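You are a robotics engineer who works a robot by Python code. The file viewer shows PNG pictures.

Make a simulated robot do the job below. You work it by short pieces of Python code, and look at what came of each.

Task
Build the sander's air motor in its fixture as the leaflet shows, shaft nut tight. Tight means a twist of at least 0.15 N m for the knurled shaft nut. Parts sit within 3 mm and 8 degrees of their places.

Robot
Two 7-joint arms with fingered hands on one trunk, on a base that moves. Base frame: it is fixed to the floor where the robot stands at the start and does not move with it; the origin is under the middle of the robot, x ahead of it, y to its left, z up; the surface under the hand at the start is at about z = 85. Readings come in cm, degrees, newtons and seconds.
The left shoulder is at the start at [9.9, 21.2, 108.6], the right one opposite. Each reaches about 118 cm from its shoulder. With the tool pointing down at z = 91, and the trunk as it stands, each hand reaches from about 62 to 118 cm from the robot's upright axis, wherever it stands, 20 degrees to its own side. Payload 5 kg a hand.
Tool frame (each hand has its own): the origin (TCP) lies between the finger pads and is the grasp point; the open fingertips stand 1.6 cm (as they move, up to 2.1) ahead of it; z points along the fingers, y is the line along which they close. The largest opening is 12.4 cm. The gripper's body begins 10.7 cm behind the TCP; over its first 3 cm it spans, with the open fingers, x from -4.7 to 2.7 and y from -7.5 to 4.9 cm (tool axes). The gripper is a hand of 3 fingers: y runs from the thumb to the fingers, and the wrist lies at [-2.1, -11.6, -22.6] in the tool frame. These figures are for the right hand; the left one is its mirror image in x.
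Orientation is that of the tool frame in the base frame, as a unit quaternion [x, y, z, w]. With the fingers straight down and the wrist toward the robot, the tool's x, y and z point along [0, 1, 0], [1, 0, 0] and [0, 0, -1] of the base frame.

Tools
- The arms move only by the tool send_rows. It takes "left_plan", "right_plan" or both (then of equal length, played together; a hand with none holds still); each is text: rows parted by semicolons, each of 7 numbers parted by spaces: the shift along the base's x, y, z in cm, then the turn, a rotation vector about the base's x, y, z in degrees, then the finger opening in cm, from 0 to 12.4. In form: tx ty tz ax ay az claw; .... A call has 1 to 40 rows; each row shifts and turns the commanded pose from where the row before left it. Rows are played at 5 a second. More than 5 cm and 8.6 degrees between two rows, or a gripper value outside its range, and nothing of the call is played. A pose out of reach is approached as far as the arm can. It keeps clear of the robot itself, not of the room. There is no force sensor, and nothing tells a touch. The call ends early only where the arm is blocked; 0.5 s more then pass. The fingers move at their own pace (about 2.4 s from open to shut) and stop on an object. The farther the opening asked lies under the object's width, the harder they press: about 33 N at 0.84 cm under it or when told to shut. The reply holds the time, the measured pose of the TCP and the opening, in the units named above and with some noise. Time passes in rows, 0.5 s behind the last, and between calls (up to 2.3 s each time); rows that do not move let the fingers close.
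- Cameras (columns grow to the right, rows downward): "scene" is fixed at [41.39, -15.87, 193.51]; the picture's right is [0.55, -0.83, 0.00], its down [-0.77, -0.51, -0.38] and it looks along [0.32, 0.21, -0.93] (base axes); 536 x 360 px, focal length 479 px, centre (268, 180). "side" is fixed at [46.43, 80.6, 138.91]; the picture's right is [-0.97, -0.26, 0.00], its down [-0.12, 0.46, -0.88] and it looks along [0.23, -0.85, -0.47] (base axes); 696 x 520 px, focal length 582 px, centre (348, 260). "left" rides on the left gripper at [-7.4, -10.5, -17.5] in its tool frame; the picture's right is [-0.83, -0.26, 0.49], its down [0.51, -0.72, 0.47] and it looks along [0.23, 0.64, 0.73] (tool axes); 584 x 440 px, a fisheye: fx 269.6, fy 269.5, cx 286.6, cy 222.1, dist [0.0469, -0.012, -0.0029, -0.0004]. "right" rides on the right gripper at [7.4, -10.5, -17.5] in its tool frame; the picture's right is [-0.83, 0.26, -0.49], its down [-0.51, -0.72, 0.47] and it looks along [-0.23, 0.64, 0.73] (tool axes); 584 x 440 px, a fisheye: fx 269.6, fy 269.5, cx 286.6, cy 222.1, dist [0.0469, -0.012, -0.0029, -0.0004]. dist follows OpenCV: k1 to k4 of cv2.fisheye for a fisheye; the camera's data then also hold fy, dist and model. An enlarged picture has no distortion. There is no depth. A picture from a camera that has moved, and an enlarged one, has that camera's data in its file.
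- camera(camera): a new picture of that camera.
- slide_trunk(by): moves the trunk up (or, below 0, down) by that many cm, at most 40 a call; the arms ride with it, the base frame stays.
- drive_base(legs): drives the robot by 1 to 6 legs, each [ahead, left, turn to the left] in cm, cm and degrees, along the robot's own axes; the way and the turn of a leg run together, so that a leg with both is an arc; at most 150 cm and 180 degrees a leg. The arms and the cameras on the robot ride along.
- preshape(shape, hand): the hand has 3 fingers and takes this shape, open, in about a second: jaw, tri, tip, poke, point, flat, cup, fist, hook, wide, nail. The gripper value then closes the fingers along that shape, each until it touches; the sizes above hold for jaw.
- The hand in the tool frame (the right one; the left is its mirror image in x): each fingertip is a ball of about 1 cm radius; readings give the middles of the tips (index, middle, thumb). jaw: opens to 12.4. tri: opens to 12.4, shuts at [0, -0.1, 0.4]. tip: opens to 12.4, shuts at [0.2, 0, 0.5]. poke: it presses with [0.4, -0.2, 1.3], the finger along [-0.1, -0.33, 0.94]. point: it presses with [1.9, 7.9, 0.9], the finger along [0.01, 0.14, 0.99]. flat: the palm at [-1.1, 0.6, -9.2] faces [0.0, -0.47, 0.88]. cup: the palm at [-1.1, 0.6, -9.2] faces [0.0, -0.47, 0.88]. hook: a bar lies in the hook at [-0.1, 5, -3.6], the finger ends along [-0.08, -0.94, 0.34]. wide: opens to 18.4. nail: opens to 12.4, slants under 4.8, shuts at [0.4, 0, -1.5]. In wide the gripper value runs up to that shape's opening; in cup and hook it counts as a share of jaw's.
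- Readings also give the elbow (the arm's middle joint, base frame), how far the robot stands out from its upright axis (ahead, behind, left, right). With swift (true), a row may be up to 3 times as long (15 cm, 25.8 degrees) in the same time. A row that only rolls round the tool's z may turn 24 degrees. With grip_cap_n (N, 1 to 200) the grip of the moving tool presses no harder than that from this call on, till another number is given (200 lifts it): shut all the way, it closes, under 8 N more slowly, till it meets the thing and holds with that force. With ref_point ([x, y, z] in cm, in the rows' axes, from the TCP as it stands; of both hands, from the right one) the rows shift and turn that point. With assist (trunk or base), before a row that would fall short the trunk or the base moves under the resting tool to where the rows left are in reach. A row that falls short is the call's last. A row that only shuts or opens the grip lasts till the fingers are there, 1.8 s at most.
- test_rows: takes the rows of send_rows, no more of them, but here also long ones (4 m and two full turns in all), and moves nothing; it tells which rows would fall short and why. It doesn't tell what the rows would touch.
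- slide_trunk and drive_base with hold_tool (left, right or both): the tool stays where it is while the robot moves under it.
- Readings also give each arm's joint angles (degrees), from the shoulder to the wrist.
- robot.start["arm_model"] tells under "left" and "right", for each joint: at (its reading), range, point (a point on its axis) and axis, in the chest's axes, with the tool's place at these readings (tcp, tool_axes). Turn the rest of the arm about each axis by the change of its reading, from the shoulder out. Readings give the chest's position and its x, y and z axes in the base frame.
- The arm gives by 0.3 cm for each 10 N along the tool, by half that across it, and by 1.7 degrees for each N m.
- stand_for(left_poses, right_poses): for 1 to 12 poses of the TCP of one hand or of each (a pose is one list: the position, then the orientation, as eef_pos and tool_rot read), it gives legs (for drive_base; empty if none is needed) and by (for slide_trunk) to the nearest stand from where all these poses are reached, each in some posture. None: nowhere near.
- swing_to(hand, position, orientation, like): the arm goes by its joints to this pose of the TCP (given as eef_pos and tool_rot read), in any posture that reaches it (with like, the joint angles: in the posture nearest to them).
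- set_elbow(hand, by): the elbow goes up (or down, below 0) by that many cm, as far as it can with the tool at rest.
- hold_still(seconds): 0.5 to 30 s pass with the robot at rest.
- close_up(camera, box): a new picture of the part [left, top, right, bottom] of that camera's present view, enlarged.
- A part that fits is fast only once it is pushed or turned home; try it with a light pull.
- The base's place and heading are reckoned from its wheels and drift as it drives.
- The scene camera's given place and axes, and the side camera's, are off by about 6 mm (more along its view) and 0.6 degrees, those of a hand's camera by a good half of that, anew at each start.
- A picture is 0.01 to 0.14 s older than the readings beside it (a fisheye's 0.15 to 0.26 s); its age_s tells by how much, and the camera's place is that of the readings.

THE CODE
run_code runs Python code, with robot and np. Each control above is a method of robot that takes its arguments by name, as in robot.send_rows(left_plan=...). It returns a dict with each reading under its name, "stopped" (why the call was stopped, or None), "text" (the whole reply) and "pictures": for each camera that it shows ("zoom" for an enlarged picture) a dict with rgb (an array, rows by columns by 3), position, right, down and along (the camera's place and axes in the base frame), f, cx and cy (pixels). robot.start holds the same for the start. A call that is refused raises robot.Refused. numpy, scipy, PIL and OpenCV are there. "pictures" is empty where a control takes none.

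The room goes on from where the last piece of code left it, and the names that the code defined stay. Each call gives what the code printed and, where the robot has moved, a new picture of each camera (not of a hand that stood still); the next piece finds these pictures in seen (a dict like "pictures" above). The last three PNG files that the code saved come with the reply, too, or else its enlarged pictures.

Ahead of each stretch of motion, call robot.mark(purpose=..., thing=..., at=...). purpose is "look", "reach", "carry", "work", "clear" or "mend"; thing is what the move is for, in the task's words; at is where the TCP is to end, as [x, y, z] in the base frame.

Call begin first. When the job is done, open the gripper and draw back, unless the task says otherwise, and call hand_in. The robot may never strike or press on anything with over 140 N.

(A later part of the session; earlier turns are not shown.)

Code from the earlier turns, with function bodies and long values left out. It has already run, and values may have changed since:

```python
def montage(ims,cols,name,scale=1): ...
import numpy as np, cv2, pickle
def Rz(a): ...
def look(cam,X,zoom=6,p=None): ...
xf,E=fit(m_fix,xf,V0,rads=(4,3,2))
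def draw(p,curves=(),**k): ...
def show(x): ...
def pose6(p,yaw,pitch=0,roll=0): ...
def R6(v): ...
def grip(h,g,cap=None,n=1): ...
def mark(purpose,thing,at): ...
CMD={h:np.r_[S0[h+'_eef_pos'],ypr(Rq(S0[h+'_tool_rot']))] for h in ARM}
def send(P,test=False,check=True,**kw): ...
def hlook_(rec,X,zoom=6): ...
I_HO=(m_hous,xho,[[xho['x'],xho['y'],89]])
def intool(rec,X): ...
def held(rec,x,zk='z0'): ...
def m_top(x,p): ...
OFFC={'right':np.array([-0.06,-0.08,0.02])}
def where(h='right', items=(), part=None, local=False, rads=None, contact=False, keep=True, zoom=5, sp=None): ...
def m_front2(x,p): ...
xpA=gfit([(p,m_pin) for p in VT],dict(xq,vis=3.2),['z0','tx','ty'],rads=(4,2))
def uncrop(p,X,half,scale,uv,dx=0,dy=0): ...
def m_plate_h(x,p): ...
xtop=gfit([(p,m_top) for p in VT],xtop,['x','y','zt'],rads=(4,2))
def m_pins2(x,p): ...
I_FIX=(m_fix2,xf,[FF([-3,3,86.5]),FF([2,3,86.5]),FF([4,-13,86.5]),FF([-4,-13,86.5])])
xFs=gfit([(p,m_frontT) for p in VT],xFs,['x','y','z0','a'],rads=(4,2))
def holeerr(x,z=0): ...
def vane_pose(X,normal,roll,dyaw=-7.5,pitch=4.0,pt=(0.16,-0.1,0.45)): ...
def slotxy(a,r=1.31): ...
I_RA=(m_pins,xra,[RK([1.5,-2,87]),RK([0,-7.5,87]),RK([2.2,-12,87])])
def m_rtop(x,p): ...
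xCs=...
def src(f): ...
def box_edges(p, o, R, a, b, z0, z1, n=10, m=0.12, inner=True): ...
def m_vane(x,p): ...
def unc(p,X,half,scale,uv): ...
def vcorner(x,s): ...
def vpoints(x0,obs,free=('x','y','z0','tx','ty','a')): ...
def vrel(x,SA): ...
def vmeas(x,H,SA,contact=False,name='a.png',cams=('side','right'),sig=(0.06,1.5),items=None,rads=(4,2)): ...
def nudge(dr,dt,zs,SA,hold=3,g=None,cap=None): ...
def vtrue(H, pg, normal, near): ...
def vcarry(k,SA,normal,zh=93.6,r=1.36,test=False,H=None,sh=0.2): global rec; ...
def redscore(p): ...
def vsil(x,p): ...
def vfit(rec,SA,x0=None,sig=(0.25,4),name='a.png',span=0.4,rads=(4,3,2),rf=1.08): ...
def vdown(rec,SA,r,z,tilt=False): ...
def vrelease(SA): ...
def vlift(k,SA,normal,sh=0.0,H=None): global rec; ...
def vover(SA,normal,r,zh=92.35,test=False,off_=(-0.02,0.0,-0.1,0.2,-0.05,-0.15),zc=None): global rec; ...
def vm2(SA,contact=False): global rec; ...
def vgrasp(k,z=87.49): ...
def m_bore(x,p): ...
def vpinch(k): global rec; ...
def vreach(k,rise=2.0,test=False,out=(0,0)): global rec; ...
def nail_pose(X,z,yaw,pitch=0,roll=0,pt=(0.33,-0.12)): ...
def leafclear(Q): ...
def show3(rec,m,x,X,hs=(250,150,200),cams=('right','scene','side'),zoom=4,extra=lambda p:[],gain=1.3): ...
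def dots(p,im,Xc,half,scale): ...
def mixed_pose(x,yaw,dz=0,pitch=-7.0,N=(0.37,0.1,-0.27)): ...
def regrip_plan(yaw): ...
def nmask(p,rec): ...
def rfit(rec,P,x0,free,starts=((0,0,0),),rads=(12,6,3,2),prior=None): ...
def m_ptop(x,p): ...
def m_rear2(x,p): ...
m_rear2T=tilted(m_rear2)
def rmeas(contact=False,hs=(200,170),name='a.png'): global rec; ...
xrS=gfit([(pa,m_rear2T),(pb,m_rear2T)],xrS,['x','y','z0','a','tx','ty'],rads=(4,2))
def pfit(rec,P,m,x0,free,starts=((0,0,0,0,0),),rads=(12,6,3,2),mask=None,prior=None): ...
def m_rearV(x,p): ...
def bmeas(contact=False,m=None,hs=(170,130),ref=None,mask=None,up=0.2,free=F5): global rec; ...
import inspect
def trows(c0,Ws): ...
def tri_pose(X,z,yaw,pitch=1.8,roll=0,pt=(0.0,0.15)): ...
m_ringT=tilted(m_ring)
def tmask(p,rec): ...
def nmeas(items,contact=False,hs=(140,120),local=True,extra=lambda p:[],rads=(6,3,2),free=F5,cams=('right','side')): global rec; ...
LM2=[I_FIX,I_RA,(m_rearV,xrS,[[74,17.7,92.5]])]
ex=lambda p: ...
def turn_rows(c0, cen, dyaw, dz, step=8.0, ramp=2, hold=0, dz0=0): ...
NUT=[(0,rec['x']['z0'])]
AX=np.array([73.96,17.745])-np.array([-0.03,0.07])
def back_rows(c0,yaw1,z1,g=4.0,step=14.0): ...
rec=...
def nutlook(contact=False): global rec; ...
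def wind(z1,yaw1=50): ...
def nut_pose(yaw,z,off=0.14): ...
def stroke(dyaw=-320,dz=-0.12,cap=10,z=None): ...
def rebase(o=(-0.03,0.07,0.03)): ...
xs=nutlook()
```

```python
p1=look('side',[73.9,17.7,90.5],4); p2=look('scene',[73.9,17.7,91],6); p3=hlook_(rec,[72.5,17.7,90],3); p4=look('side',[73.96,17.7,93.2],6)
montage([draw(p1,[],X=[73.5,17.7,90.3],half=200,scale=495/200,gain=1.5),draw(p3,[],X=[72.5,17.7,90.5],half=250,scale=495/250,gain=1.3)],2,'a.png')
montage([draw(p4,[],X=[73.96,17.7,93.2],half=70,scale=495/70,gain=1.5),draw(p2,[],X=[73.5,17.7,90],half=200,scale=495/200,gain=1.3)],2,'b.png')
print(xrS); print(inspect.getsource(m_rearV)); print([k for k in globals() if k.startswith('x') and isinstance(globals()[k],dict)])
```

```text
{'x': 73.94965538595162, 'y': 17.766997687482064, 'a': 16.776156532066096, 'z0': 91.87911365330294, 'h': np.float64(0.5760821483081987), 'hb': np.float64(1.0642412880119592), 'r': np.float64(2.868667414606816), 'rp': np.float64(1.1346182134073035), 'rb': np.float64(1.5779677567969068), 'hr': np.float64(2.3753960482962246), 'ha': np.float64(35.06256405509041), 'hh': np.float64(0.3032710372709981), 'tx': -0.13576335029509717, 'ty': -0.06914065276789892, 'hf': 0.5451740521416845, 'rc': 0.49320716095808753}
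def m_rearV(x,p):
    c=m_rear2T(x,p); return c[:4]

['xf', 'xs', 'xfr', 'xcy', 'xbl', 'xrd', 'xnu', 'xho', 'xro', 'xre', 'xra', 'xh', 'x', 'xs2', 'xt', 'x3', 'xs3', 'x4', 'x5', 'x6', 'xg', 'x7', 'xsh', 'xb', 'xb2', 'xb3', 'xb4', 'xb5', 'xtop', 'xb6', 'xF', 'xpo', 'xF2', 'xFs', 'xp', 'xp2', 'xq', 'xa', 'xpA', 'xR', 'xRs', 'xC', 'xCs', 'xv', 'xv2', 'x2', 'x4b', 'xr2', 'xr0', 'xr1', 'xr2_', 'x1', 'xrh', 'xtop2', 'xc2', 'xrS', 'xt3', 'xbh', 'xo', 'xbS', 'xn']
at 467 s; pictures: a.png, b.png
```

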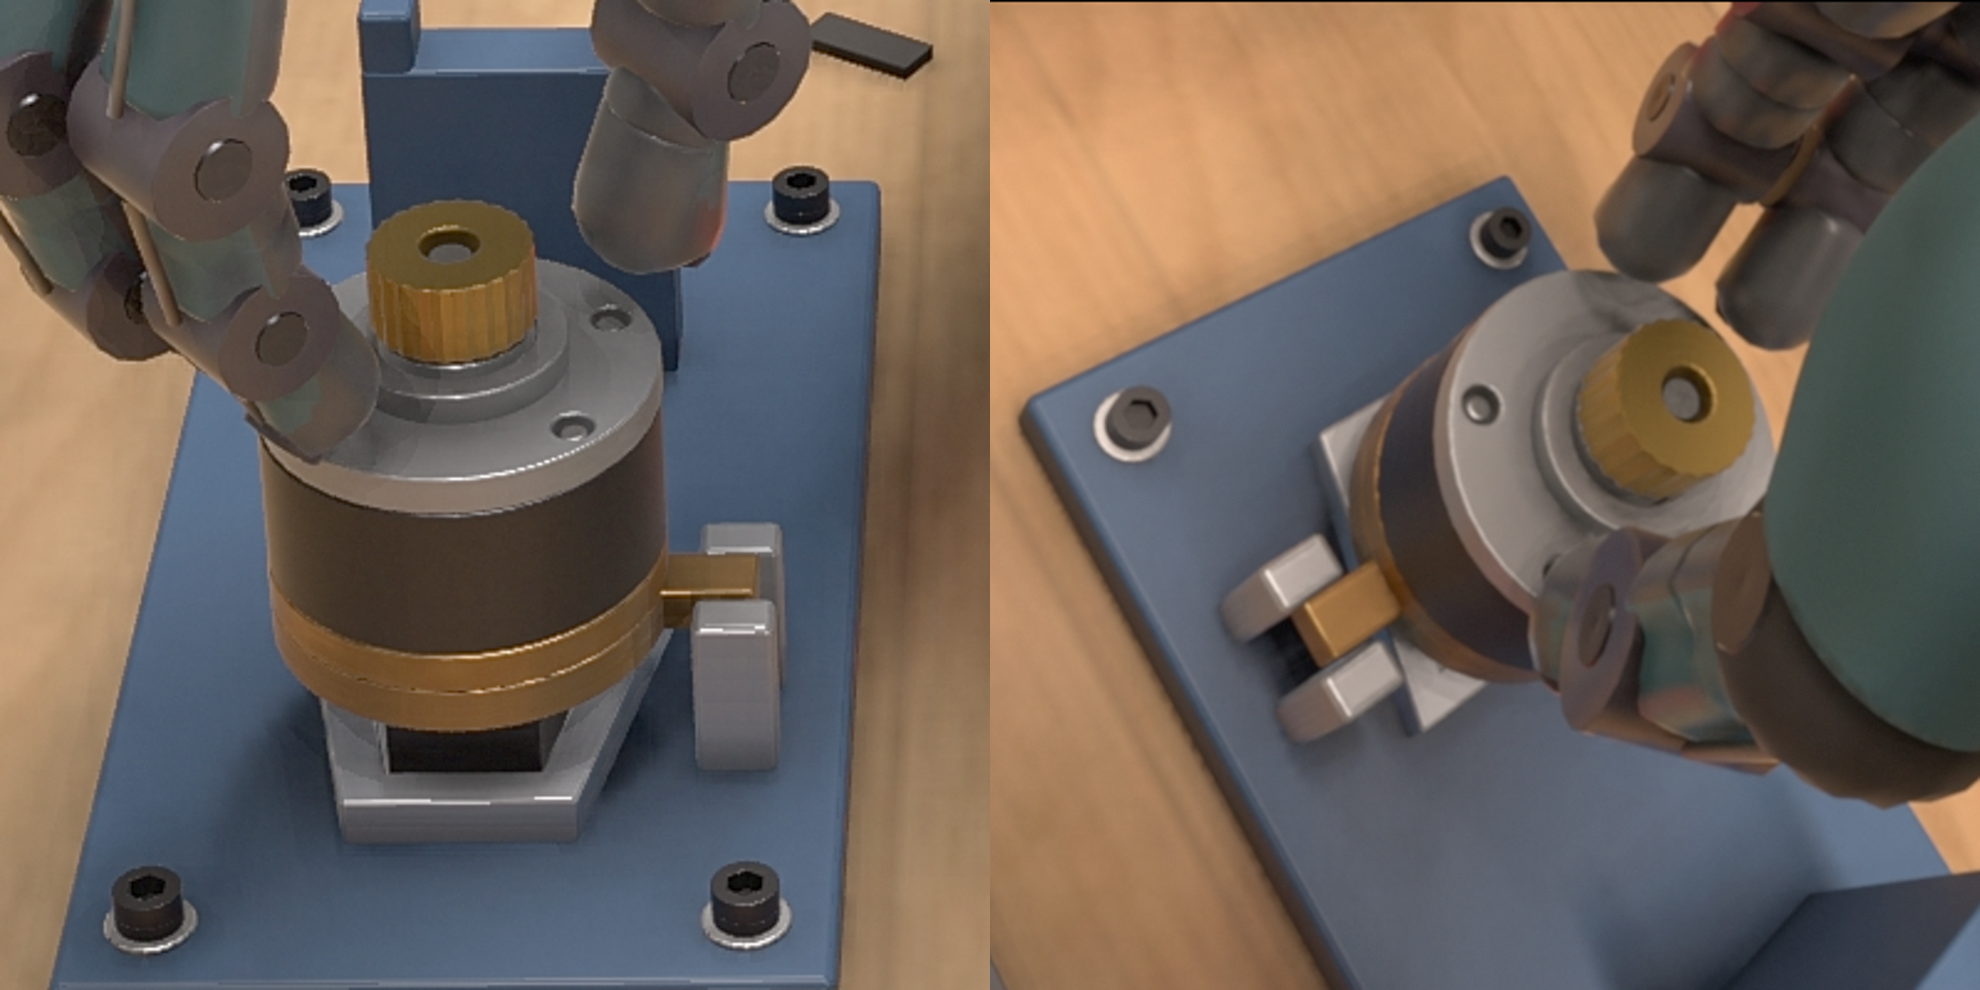

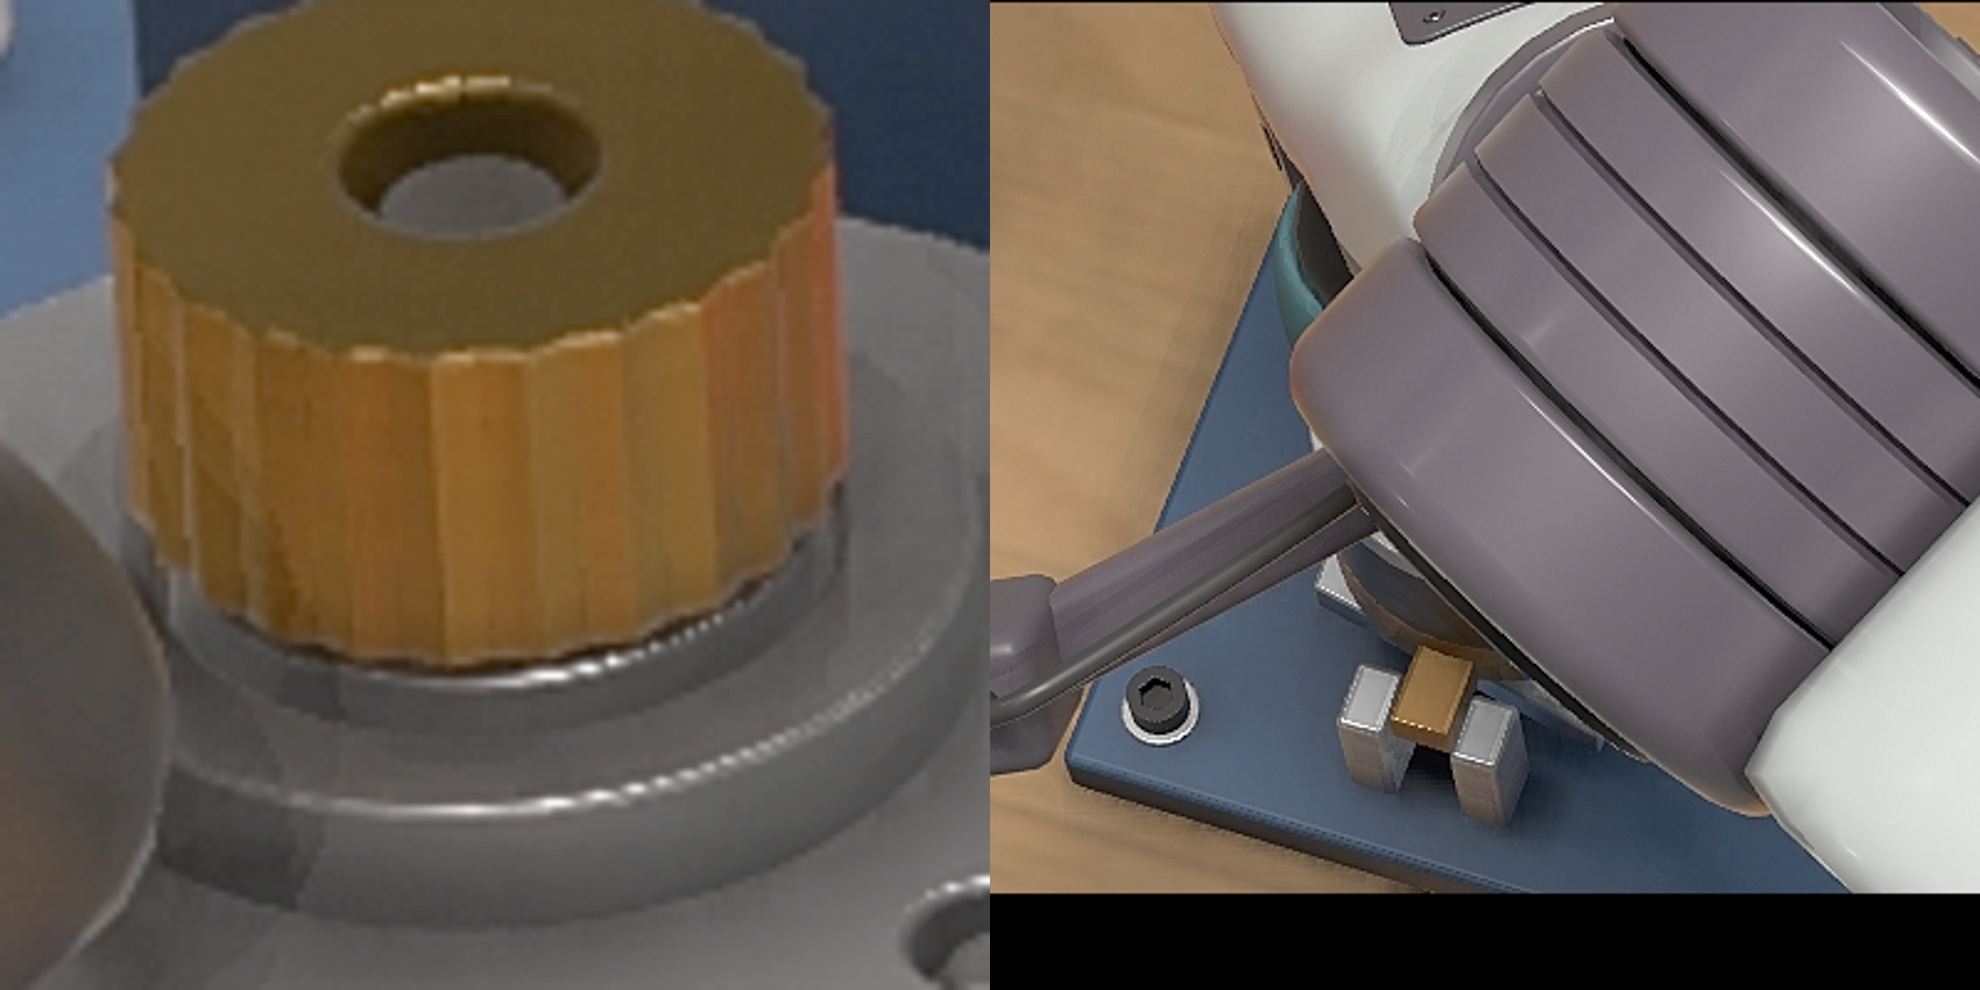

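```python
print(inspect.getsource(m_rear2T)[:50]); 
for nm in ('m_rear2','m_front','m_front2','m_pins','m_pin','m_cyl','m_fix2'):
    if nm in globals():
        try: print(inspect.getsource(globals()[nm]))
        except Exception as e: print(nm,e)
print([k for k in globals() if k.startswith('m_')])
print('xFs',show(xFs)); print('xCs',show(xCs)); print('xpA',show(xpA)); print('xf',show(xf))
```

```text
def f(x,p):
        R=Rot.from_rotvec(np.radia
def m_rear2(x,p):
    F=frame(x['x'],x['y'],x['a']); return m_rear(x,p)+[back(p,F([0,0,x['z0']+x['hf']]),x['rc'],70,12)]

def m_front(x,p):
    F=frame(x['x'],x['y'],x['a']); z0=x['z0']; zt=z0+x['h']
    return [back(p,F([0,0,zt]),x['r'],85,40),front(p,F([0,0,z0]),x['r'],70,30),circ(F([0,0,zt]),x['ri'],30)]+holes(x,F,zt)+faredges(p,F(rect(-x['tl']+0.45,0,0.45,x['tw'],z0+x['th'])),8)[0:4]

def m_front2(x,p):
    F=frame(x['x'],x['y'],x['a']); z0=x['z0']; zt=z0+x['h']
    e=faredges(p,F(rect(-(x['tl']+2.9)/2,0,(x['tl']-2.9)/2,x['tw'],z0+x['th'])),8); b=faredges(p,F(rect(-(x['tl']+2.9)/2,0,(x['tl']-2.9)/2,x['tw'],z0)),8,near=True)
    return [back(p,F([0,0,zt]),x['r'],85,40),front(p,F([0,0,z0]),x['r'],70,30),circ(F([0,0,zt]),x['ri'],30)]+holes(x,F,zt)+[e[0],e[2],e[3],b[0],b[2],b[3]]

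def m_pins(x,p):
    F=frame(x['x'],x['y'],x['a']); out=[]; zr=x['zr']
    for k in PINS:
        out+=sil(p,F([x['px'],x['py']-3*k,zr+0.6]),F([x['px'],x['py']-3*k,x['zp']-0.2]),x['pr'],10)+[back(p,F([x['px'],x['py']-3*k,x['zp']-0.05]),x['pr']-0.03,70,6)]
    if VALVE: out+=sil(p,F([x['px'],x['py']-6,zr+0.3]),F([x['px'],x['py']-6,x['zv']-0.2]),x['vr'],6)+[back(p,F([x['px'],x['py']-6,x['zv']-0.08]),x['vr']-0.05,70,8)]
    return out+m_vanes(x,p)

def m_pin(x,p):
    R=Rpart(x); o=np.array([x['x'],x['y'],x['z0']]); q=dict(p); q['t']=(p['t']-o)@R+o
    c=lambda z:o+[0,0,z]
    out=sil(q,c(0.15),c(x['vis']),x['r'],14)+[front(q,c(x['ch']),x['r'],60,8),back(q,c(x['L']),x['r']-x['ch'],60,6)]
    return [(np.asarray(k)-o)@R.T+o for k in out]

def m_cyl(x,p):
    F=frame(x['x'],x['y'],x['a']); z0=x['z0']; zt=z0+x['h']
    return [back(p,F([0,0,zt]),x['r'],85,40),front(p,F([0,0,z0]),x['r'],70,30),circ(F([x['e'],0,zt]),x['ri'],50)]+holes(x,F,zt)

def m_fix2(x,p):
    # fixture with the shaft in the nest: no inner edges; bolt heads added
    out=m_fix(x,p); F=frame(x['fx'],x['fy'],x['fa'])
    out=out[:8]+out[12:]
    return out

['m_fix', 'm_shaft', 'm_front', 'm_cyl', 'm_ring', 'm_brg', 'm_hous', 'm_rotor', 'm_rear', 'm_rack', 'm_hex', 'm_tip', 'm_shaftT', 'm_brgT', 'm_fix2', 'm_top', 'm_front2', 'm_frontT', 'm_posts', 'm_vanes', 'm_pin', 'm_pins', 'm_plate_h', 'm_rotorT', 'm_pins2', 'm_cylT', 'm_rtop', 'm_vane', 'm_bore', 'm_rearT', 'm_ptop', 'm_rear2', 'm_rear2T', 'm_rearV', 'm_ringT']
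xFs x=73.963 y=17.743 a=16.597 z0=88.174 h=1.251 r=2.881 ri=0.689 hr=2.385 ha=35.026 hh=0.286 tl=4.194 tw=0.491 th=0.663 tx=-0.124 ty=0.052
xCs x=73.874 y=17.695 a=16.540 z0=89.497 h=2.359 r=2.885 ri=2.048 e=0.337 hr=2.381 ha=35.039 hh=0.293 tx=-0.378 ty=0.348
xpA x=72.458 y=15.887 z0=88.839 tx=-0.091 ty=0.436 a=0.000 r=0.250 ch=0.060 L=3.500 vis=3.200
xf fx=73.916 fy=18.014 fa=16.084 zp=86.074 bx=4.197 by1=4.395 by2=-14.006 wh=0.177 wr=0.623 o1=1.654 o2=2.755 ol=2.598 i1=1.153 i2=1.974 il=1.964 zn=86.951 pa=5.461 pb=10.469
at 467 s; pictures: none, as the robot has not moved
```

```python
def stackfit(name='a.png',cams=('right','side'),xr0=None):
    P=[hlook_(rec,[73.6,17.7,92.3],4) if c=='right' else look(c,[73.9,17.7,92.3],6) for c in cams]
    P2=[hlook_(rec,[71.5,17.2,89],4) if c=='right' else look(c,[72,17.2,89],6) for c in cams]+[look('scene',[71,17,89],6)]
    xr=dict(xr0 or dict(xrS,a=10.5,y=17.68))
    m=lambda x,p:(lambda c:c[:4]+c[4:6])(m_rear2T(x,p))
    xr=pfit(rec,P,m,xr,['x','y','z0','a'],rads=(12,8,4,2),mask=tmask)
    mt=lambda x,p:(lambda c:[c[1]]+c[5:])(m_front2(x,p))
    xf_=pfit(rec,P2,mt,dict(xFs,a=14.5),['x','y','z0','a'],rads=(8,4,2),mask=tmask)
    montage([draw(p,m(xr,p),X=[73.7,17.7,92.4],half=hf,scale=330/hf,gain=1.4) for p,hf in zip(P,(200,150))]+[draw(p,mt(xf_,p),X=[71.2,17,88.8],half=hf,scale=330/hf,gain=1.4) for p,hf in zip(P2,(150,150,100))],3,name)
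    return xr,xf_
print(len(m_rear2T(xrS,p1)),[len(c) for c in m_rear2T(xrS,p1)])
rec=where('right',[I_FIX,I_RA,I_HO],rads=(10,6,4,2))
xr,xf_=stackfit()
```

```text
7 [40, 30, 30, 30, 16, 16, 12]
dx=0.016(0.010) dy=-0.017(0.010) dz=0.013(0.009) rx=0.063(0.048) ry=0.109(0.061) rz=0.028(0.025) | [(104, 0.15), (88, 0.15), (38, 0.29), (46, 0.27)]
true [73.98  17.557 94.545 49.909  0.083 -0.04 ] true-cmd [ 0.08  -0.011  0.095 -0.091  0.083 -0.04 ] true-FK [ 0.038 -0.305  0.154]
1879 x=73.987 y=17.620 z0=91.881 tx=-0.136 ty=-0.069 a=8.903 in hand [0.037 0.049 2.664]
1238 x=74.001 y=17.691 z0=88.166 tx=-0.124 ty=0.052 a=15.122 in hand [0.074 0.108 6.379]
at 467 s; pictures: a.png
```

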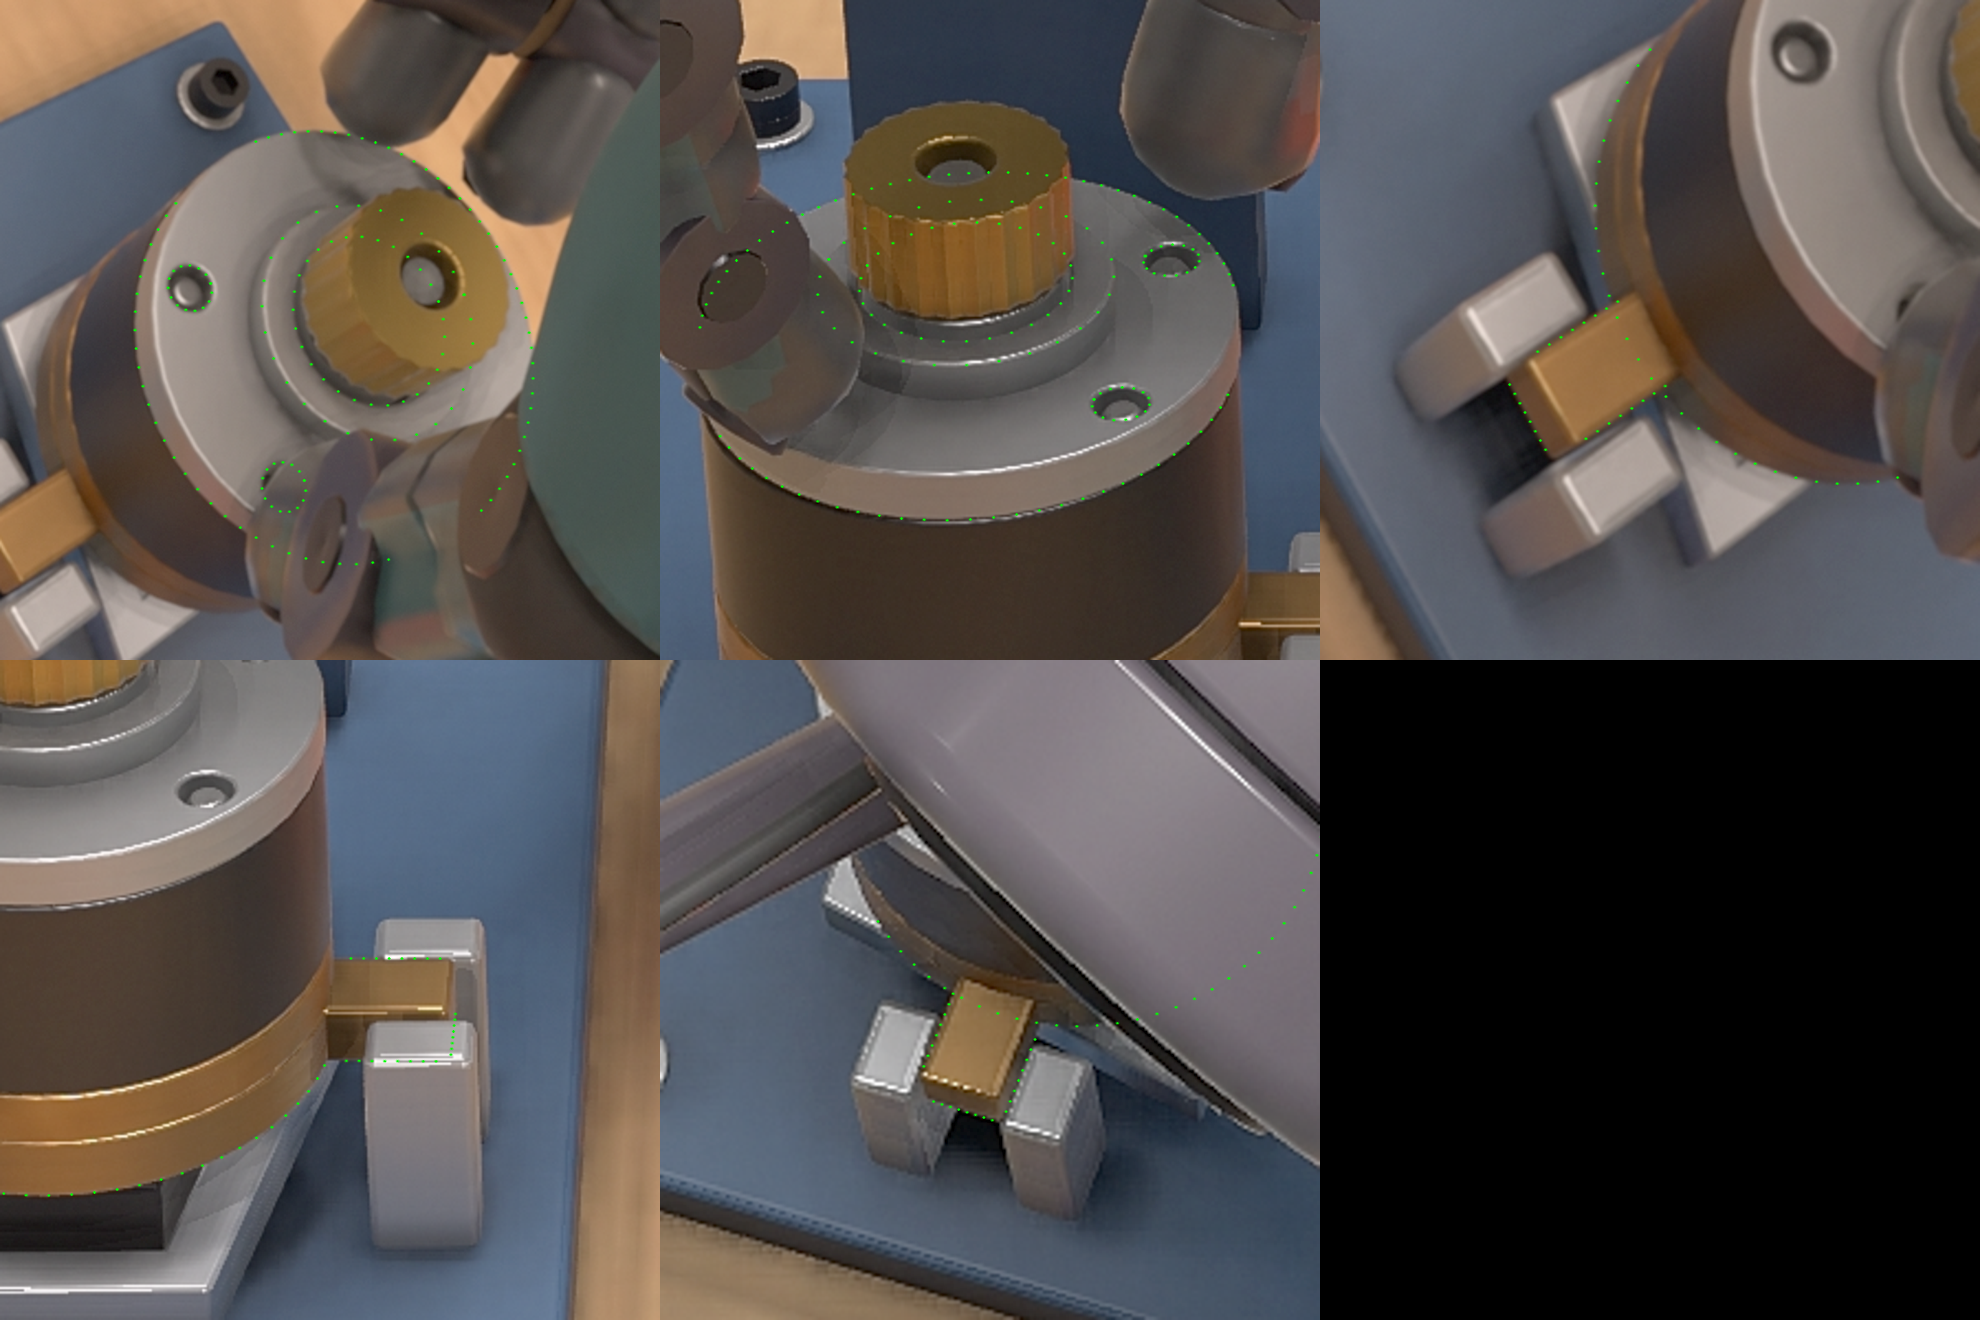

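```python
rebase((0.0,0.04,0.05))
c0=CMD['right'].copy(); o=np.array([0.0,0.04,0.05])
T=pose6(np.r_[np.array([xr['x'],xr['y']])-(Rz(42)@[0.07,0,0])[:2],92.68]-o,42,0.8,0)
mark('mend','rear plate',T)
Q=np.array([c0,c0,c0+(T-c0)*0.1,c0+(T-c0)*0.35,c0+(T-c0)*0.65,c0+(T-c0)*0.9,T,T,T,T]); 
r=send({'right':(Q,np.full(len(Q),6.9))})
rec=where('right',[I_FIX,I_RA,I_HO],rads=(10,6,4,2))
print('plate in tool',intool(rec,[xr['x'],xr['y'],92.17]))
X=[73.9,17.7,92.3]; P=[hlook_(rec,X,3),look('side',X,5)]
montage([draw(p,m_rear2T(xr,p)[:6],X=X,half=hf,scale=495/hf,gain=1.3) for p,hf in zip(P,(220,230))],2,'a.png')
```

```text
right t 469.5 pose [73.88 17.77 92.6  42.1   0.57  0.13] err [-0.06  0.24 -0.03  0.1  -0.23  0.13] w 6.58 stop None
   q [144.8, 20.8, -89.3, 101.4, -100.5, 64.4, -135.9] tips [[1.24, 4.4, 0.53], [-1.2, 4.34, 0.54], [-0.14, -4.49, 0.42]] chest [10.41, -0.01, 101.73]
   ["right joints allow a turn about the tool's z of: [330.0, -20.0]"]
dx=-0.021(0.008) dy=0.041(0.008) dz=-0.089(0.010) rx=0.052(0.047) ry=-0.004(0.066) rz=-0.043(0.027) | [(101, 0.25), (92, 0.25), (19, 0.16), (51, 0.11)]
true [73.949 17.535 92.68  42.127  0.49   0.099] true-cmd [ 0.014  0.002  0.05   0.127 -0.31   0.099] true-FK [-0.035 -0.146 -0.069]
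plate in tool [0.036 0.081 0.511]
at 470 s; pictures: scene, right, side, a.png
```

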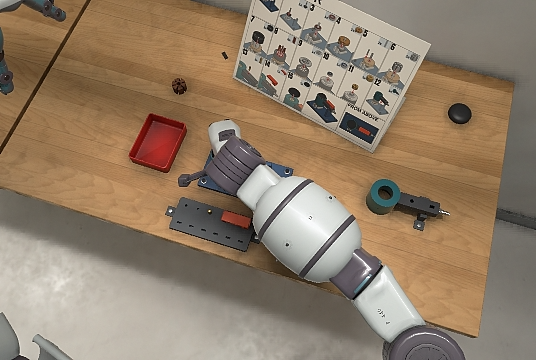

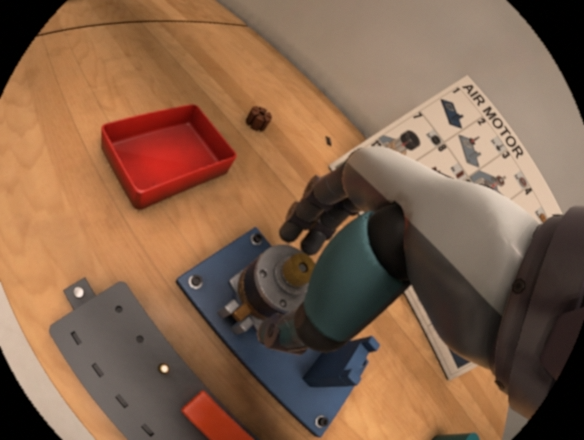

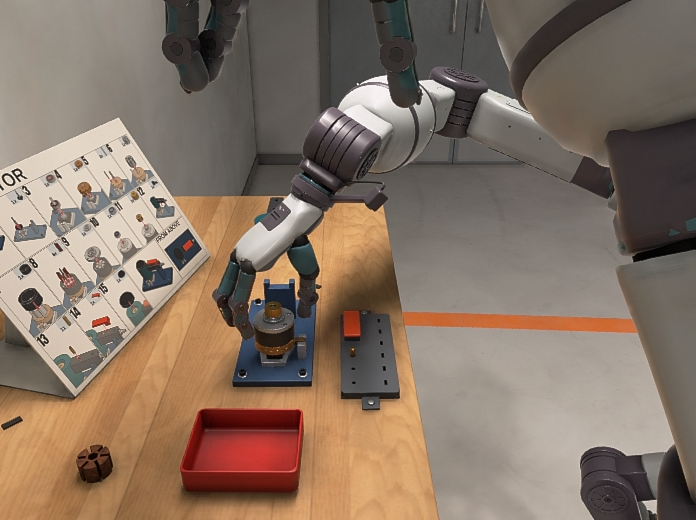

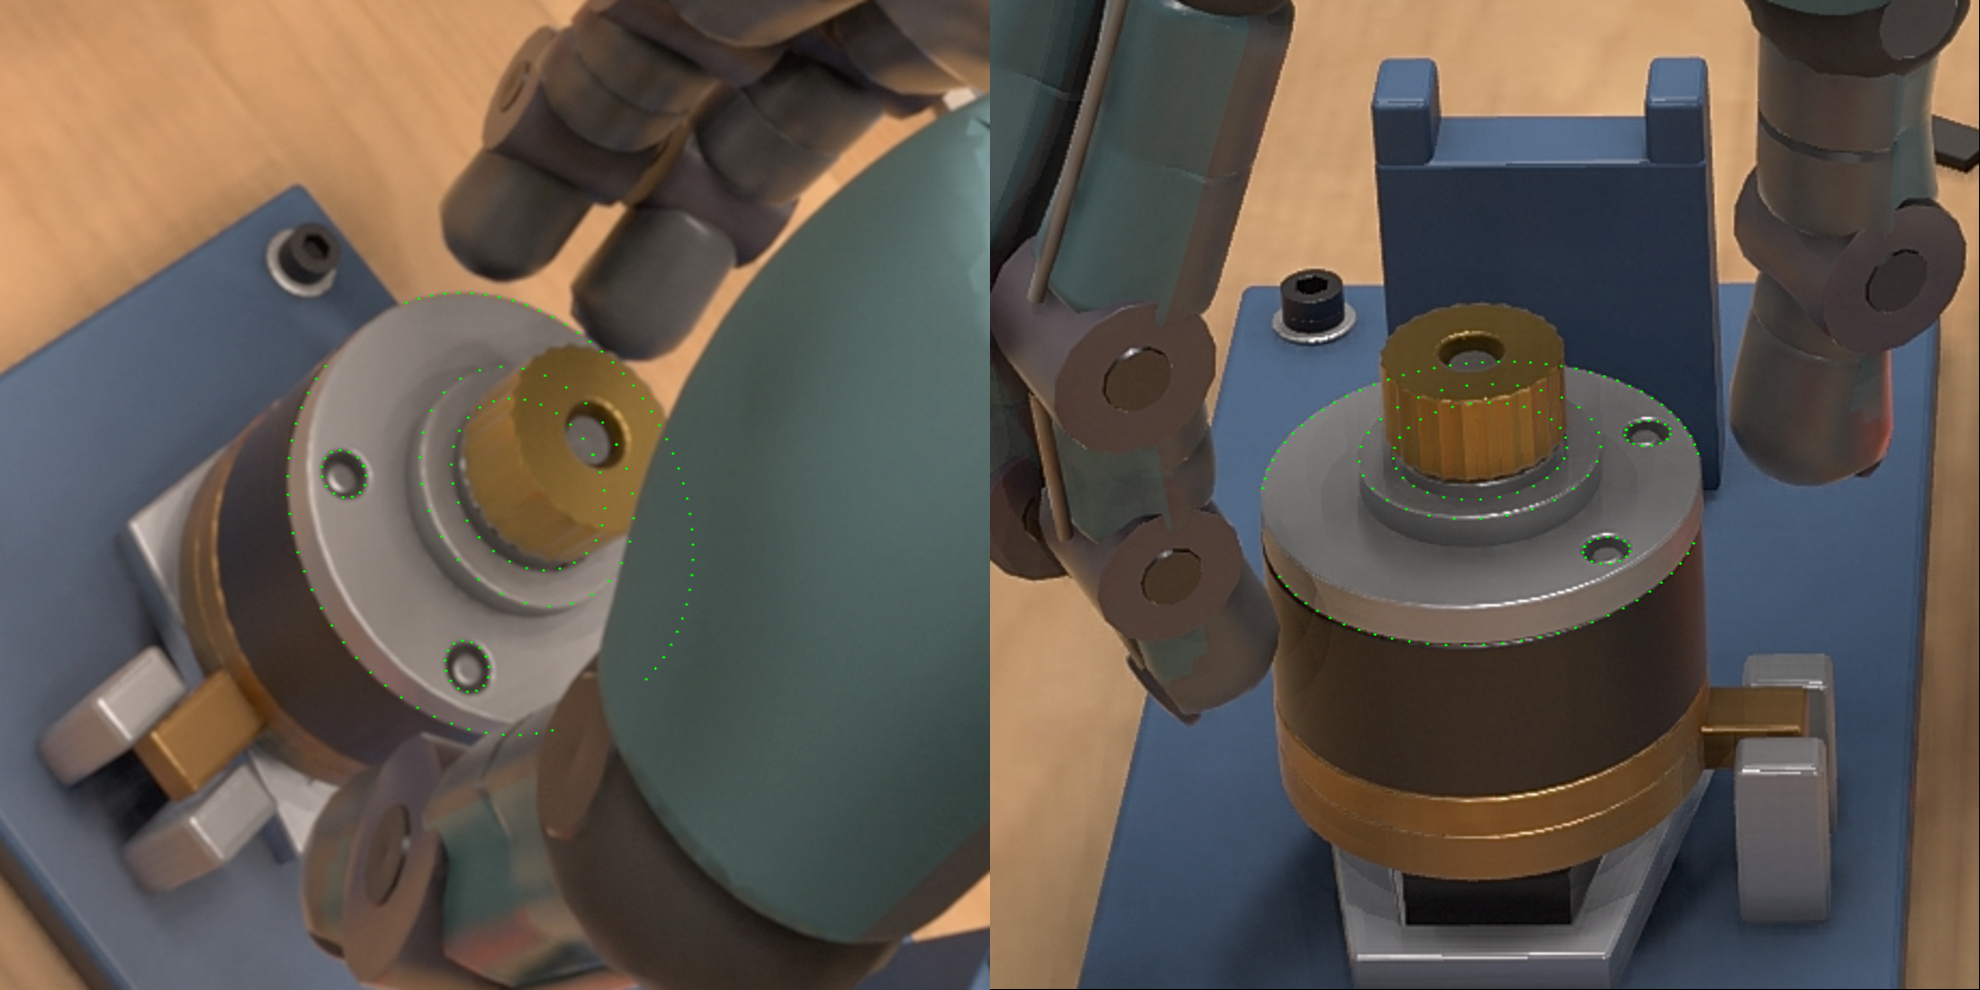

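```python
r=send({'right':(np.array([CMD['right']]*3),np.array([5.9,5.9,0]))},grip_cap_n=8)
c0=CMD['right'].copy(); cen=np.array([xr['x'],xr['y']])-(rec['v']-c0)[:2]
Q=turn_rows(c0,cen,9.0,0,step=2.2,hold=3); Q[:,:2]+=np.minimum(1,np.arange(1,len(Q)+1)/5)[:,None]*np.array([-0.02,0.09])
r=send({'right':(Q,np.zeros(len(Q)))})
rec=where('right',[I_FIX,I_RA,I_HO],rads=(10,6,4,2),contact=True)
xr,xf_=stackfit(xr0=dict(xr,a=16.5,y=17.7))
```

```text
right t 471.3 pose [73.91 17.78 92.58 42.2   0.47  0.08] err [-0.03  0.25 -0.05  0.2  -0.33  0.08] w 5.13 stop None
   q [144.8, 20.8, -89.3, 101.4, -100.6, 64.4, -135.9] tips [[1.22, 3.49, 0.59], [-1.12, 3.49, 0.5], [0.02, -3.66, 0.33]] chest [10.43, -0.0, 101.72]
   ["right joints allow a turn about the tool's z of: [330.0, -20.0]"]
right t 473.4 pose [73.92 17.83 92.65 51.1   0.4  -0.1 ] err [-0.01  0.21  0.02  0.1  -0.4  -0.1 ] w 5.03 stop None
   q [143.1, 21.3, -87.6, 99.8, -96.2, 62.1, -147.9] tips [[1.22, 3.49, 0.59], [-1.32, 3.47, 0.52], [0.06, -3.64, 0.39]] chest [10.42, -0.01, 101.72]
   ["right joints allow a turn about the tool's z of: [340.0, -10.0]"]
dx=-0.066(0.010) dy=0.016(0.010) dz=-0.051(0.013) rx=-0.029(0.051) ry=0.003(0.080) rz=0.030(0.034) | [(99, 0.11), (80, 0.19), (33, 0.09)]
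true [73.958 17.667 92.699 51.196  0.568 -0.247] true-cmd [ 0.029  0.048  0.069  0.196 -0.232 -0.247] true-FK [-0.101 -0.13  -0.121]
1689 x=73.970 y=17.673 z0=91.880 tx=-0.136 ty=-0.069 a=17.870 in hand [-0.001  0.005  0.82 ]
1059 x=73.969 y=17.718 z0=88.195 tx=-0.124 ty=0.052 a=15.732 in hand [0.043 0.002 4.504]
at 473 s; pictures: scene, right, side, a.png
```

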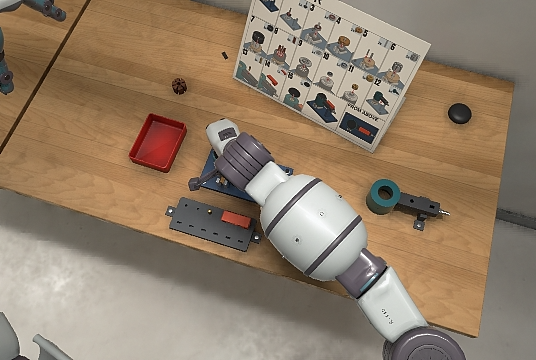

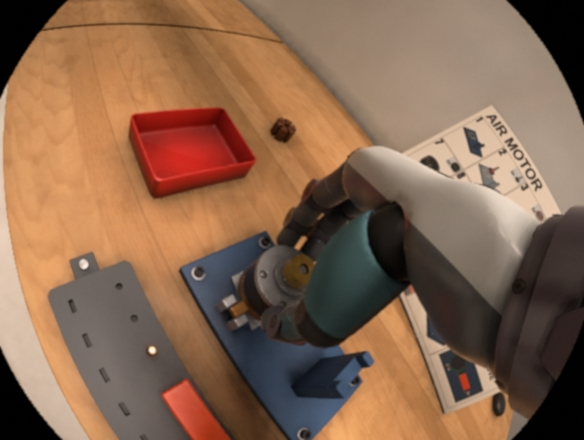

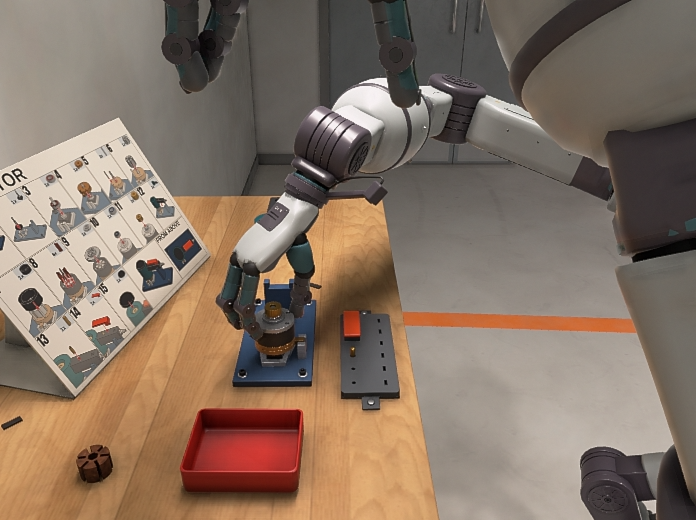

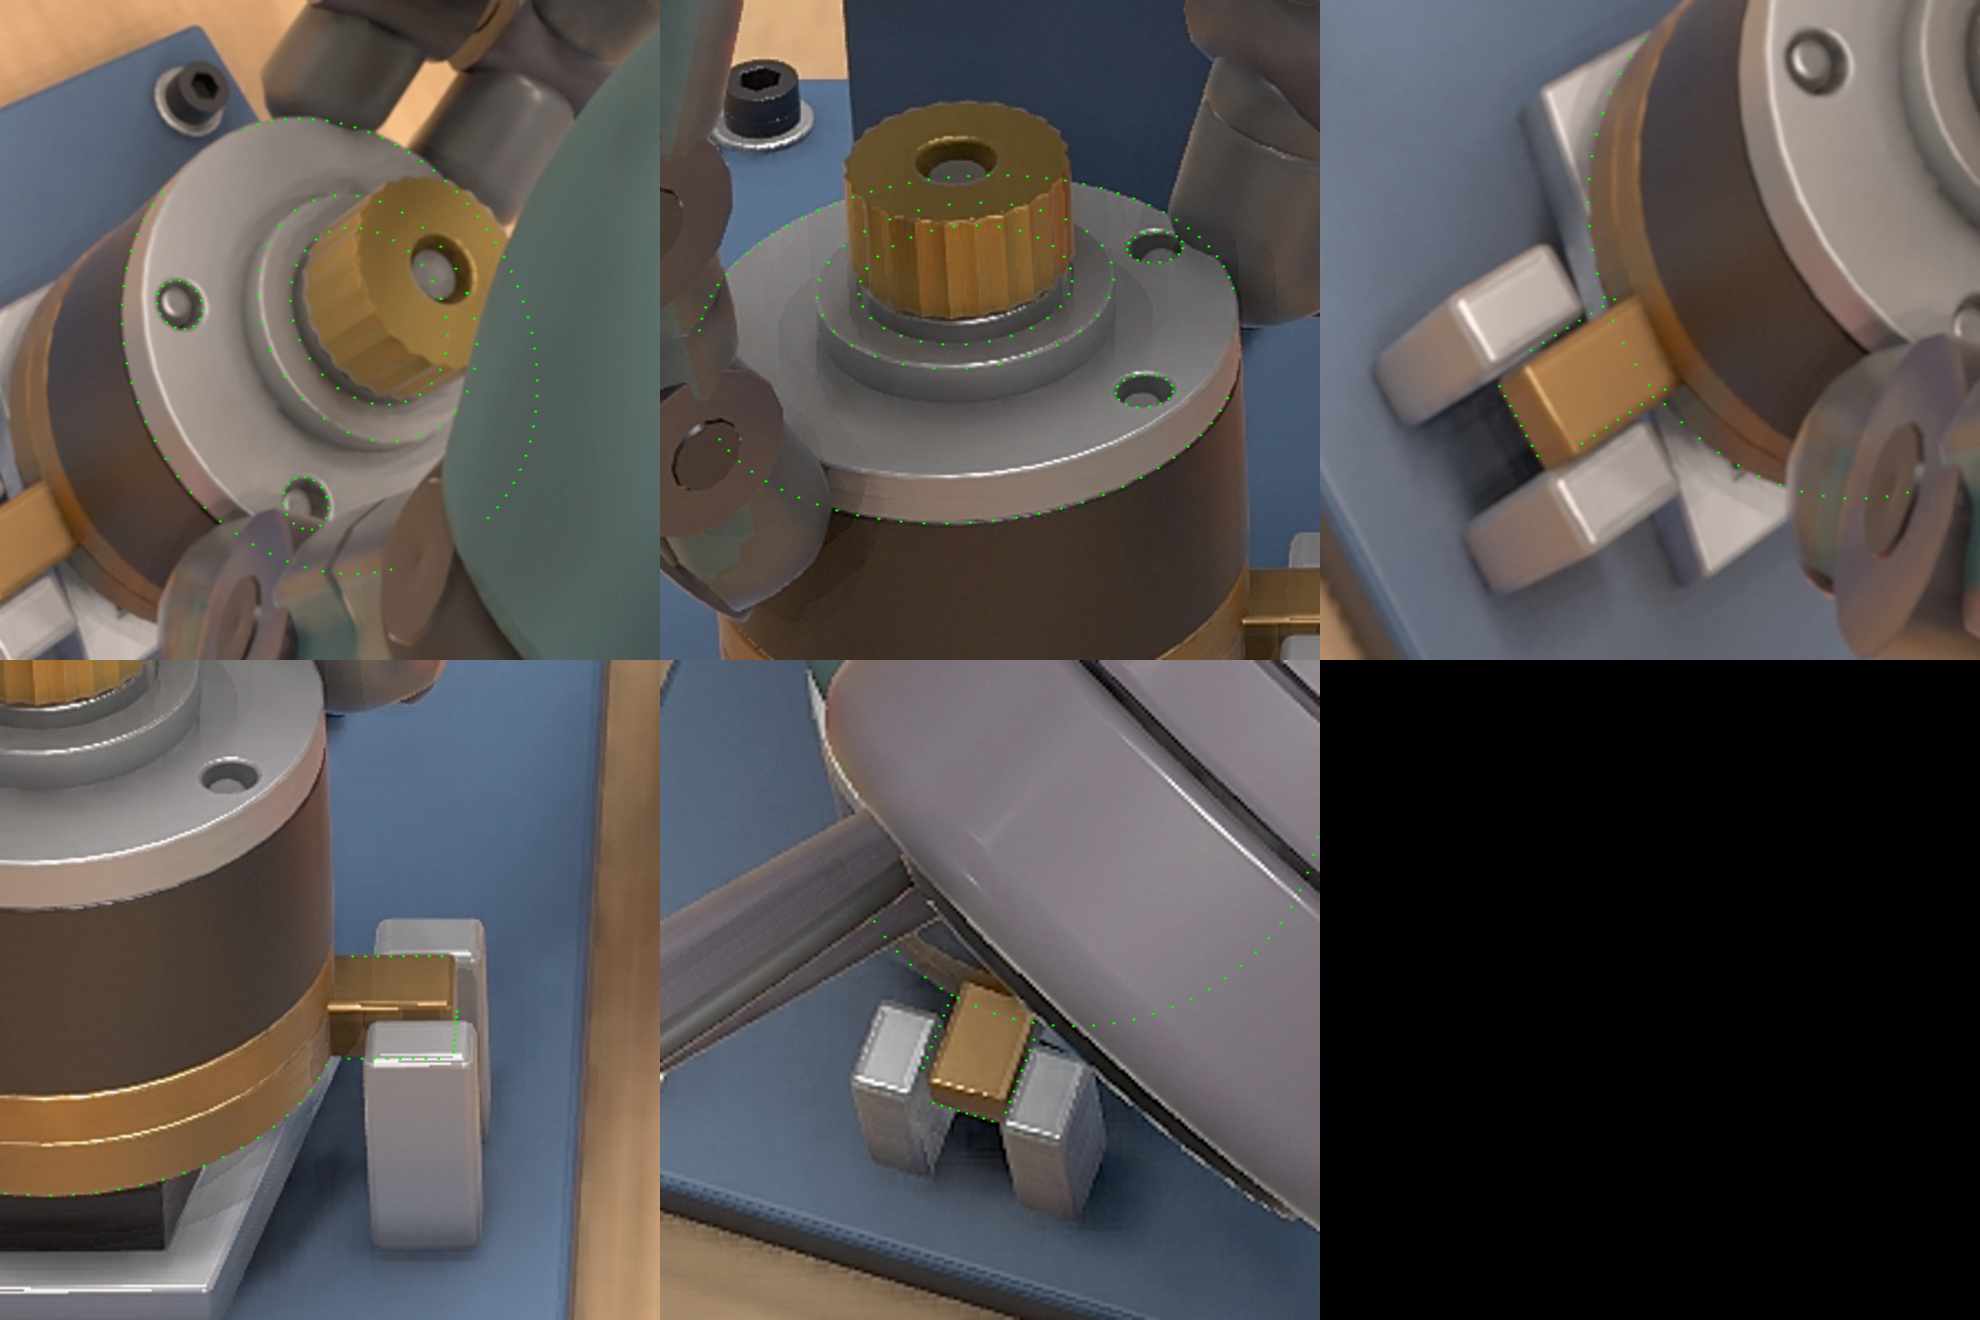

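```python
xrS2=dict(xr); LM2=[I_FIX,I_RA]; ex=lambda p:m_top(xtop,p)+m_rearV(xrS2,p)
def nut_pose(yaw,z,off=0.12,pitch=None):
    pitch=(3.0 if off else 0) if pitch is None else pitch
    return pose6(np.r_[AX-(Rz(yaw)@[off,0,0])[:2],z],yaw,pitch,0)
rebase((-0.0,0.05,0.06)); AX=np.array([73.965,17.725])-[0,0.05]
c0=CMD['right'].copy(); T=nut_pose(50,94.64)
mark('reach','knurled shaft nut',T)
Q=np.array([c0,c0,c0]+[c0+(T-c0)*s for s in (0.15,0.45,0.75,0.95,1,1,1,1)]); g=np.array([6.4]*7+[3.4]*4)
r=send({'right':(Q,g)},grip_cap_n=10)
rec['x']=dict(xs); xs=nutlook()
```

```text
right t 476.9 pose [73.8  17.83 94.79 50.34  2.62 -0.15] err [-0.09  0.25  0.15  0.34 -0.38 -0.15] w 3.55 stop None
   q [143.9, 21.9, -86.5, 100.7, -97.0, 61.9, -146.2] tips [[1.24, 2.63, 0.51], [-1.16, 2.71, 0.54], [-0.05, -2.92, 0.4]] chest [10.42, -0.01, 101.72]
   ["right joints allow a turn about the tool's z of: [340.0, -10.0]"]
dx=-0.004(0.012) dy=0.010(0.011) dz=0.073(0.013) rx=0.028(0.050) ry=0.020(0.079) rz=0.009(0.033) | [(103, 0.28), (84, 0.1), (39, 0.09)]
true [73.845 17.69  94.78  50.266  2.606 -0.239] true-cmd [-0.043  0.107  0.14   0.266 -0.394 -0.239] true-FK [-0.046 -0.19  -0.058]
1162 x=73.959 y=17.686 z0=93.311 tx=0.000 ty=0.000 a=83.162 in hand [-0.084  0.002  1.471]
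at 477 s; pictures: scene, right, side, a.png
```

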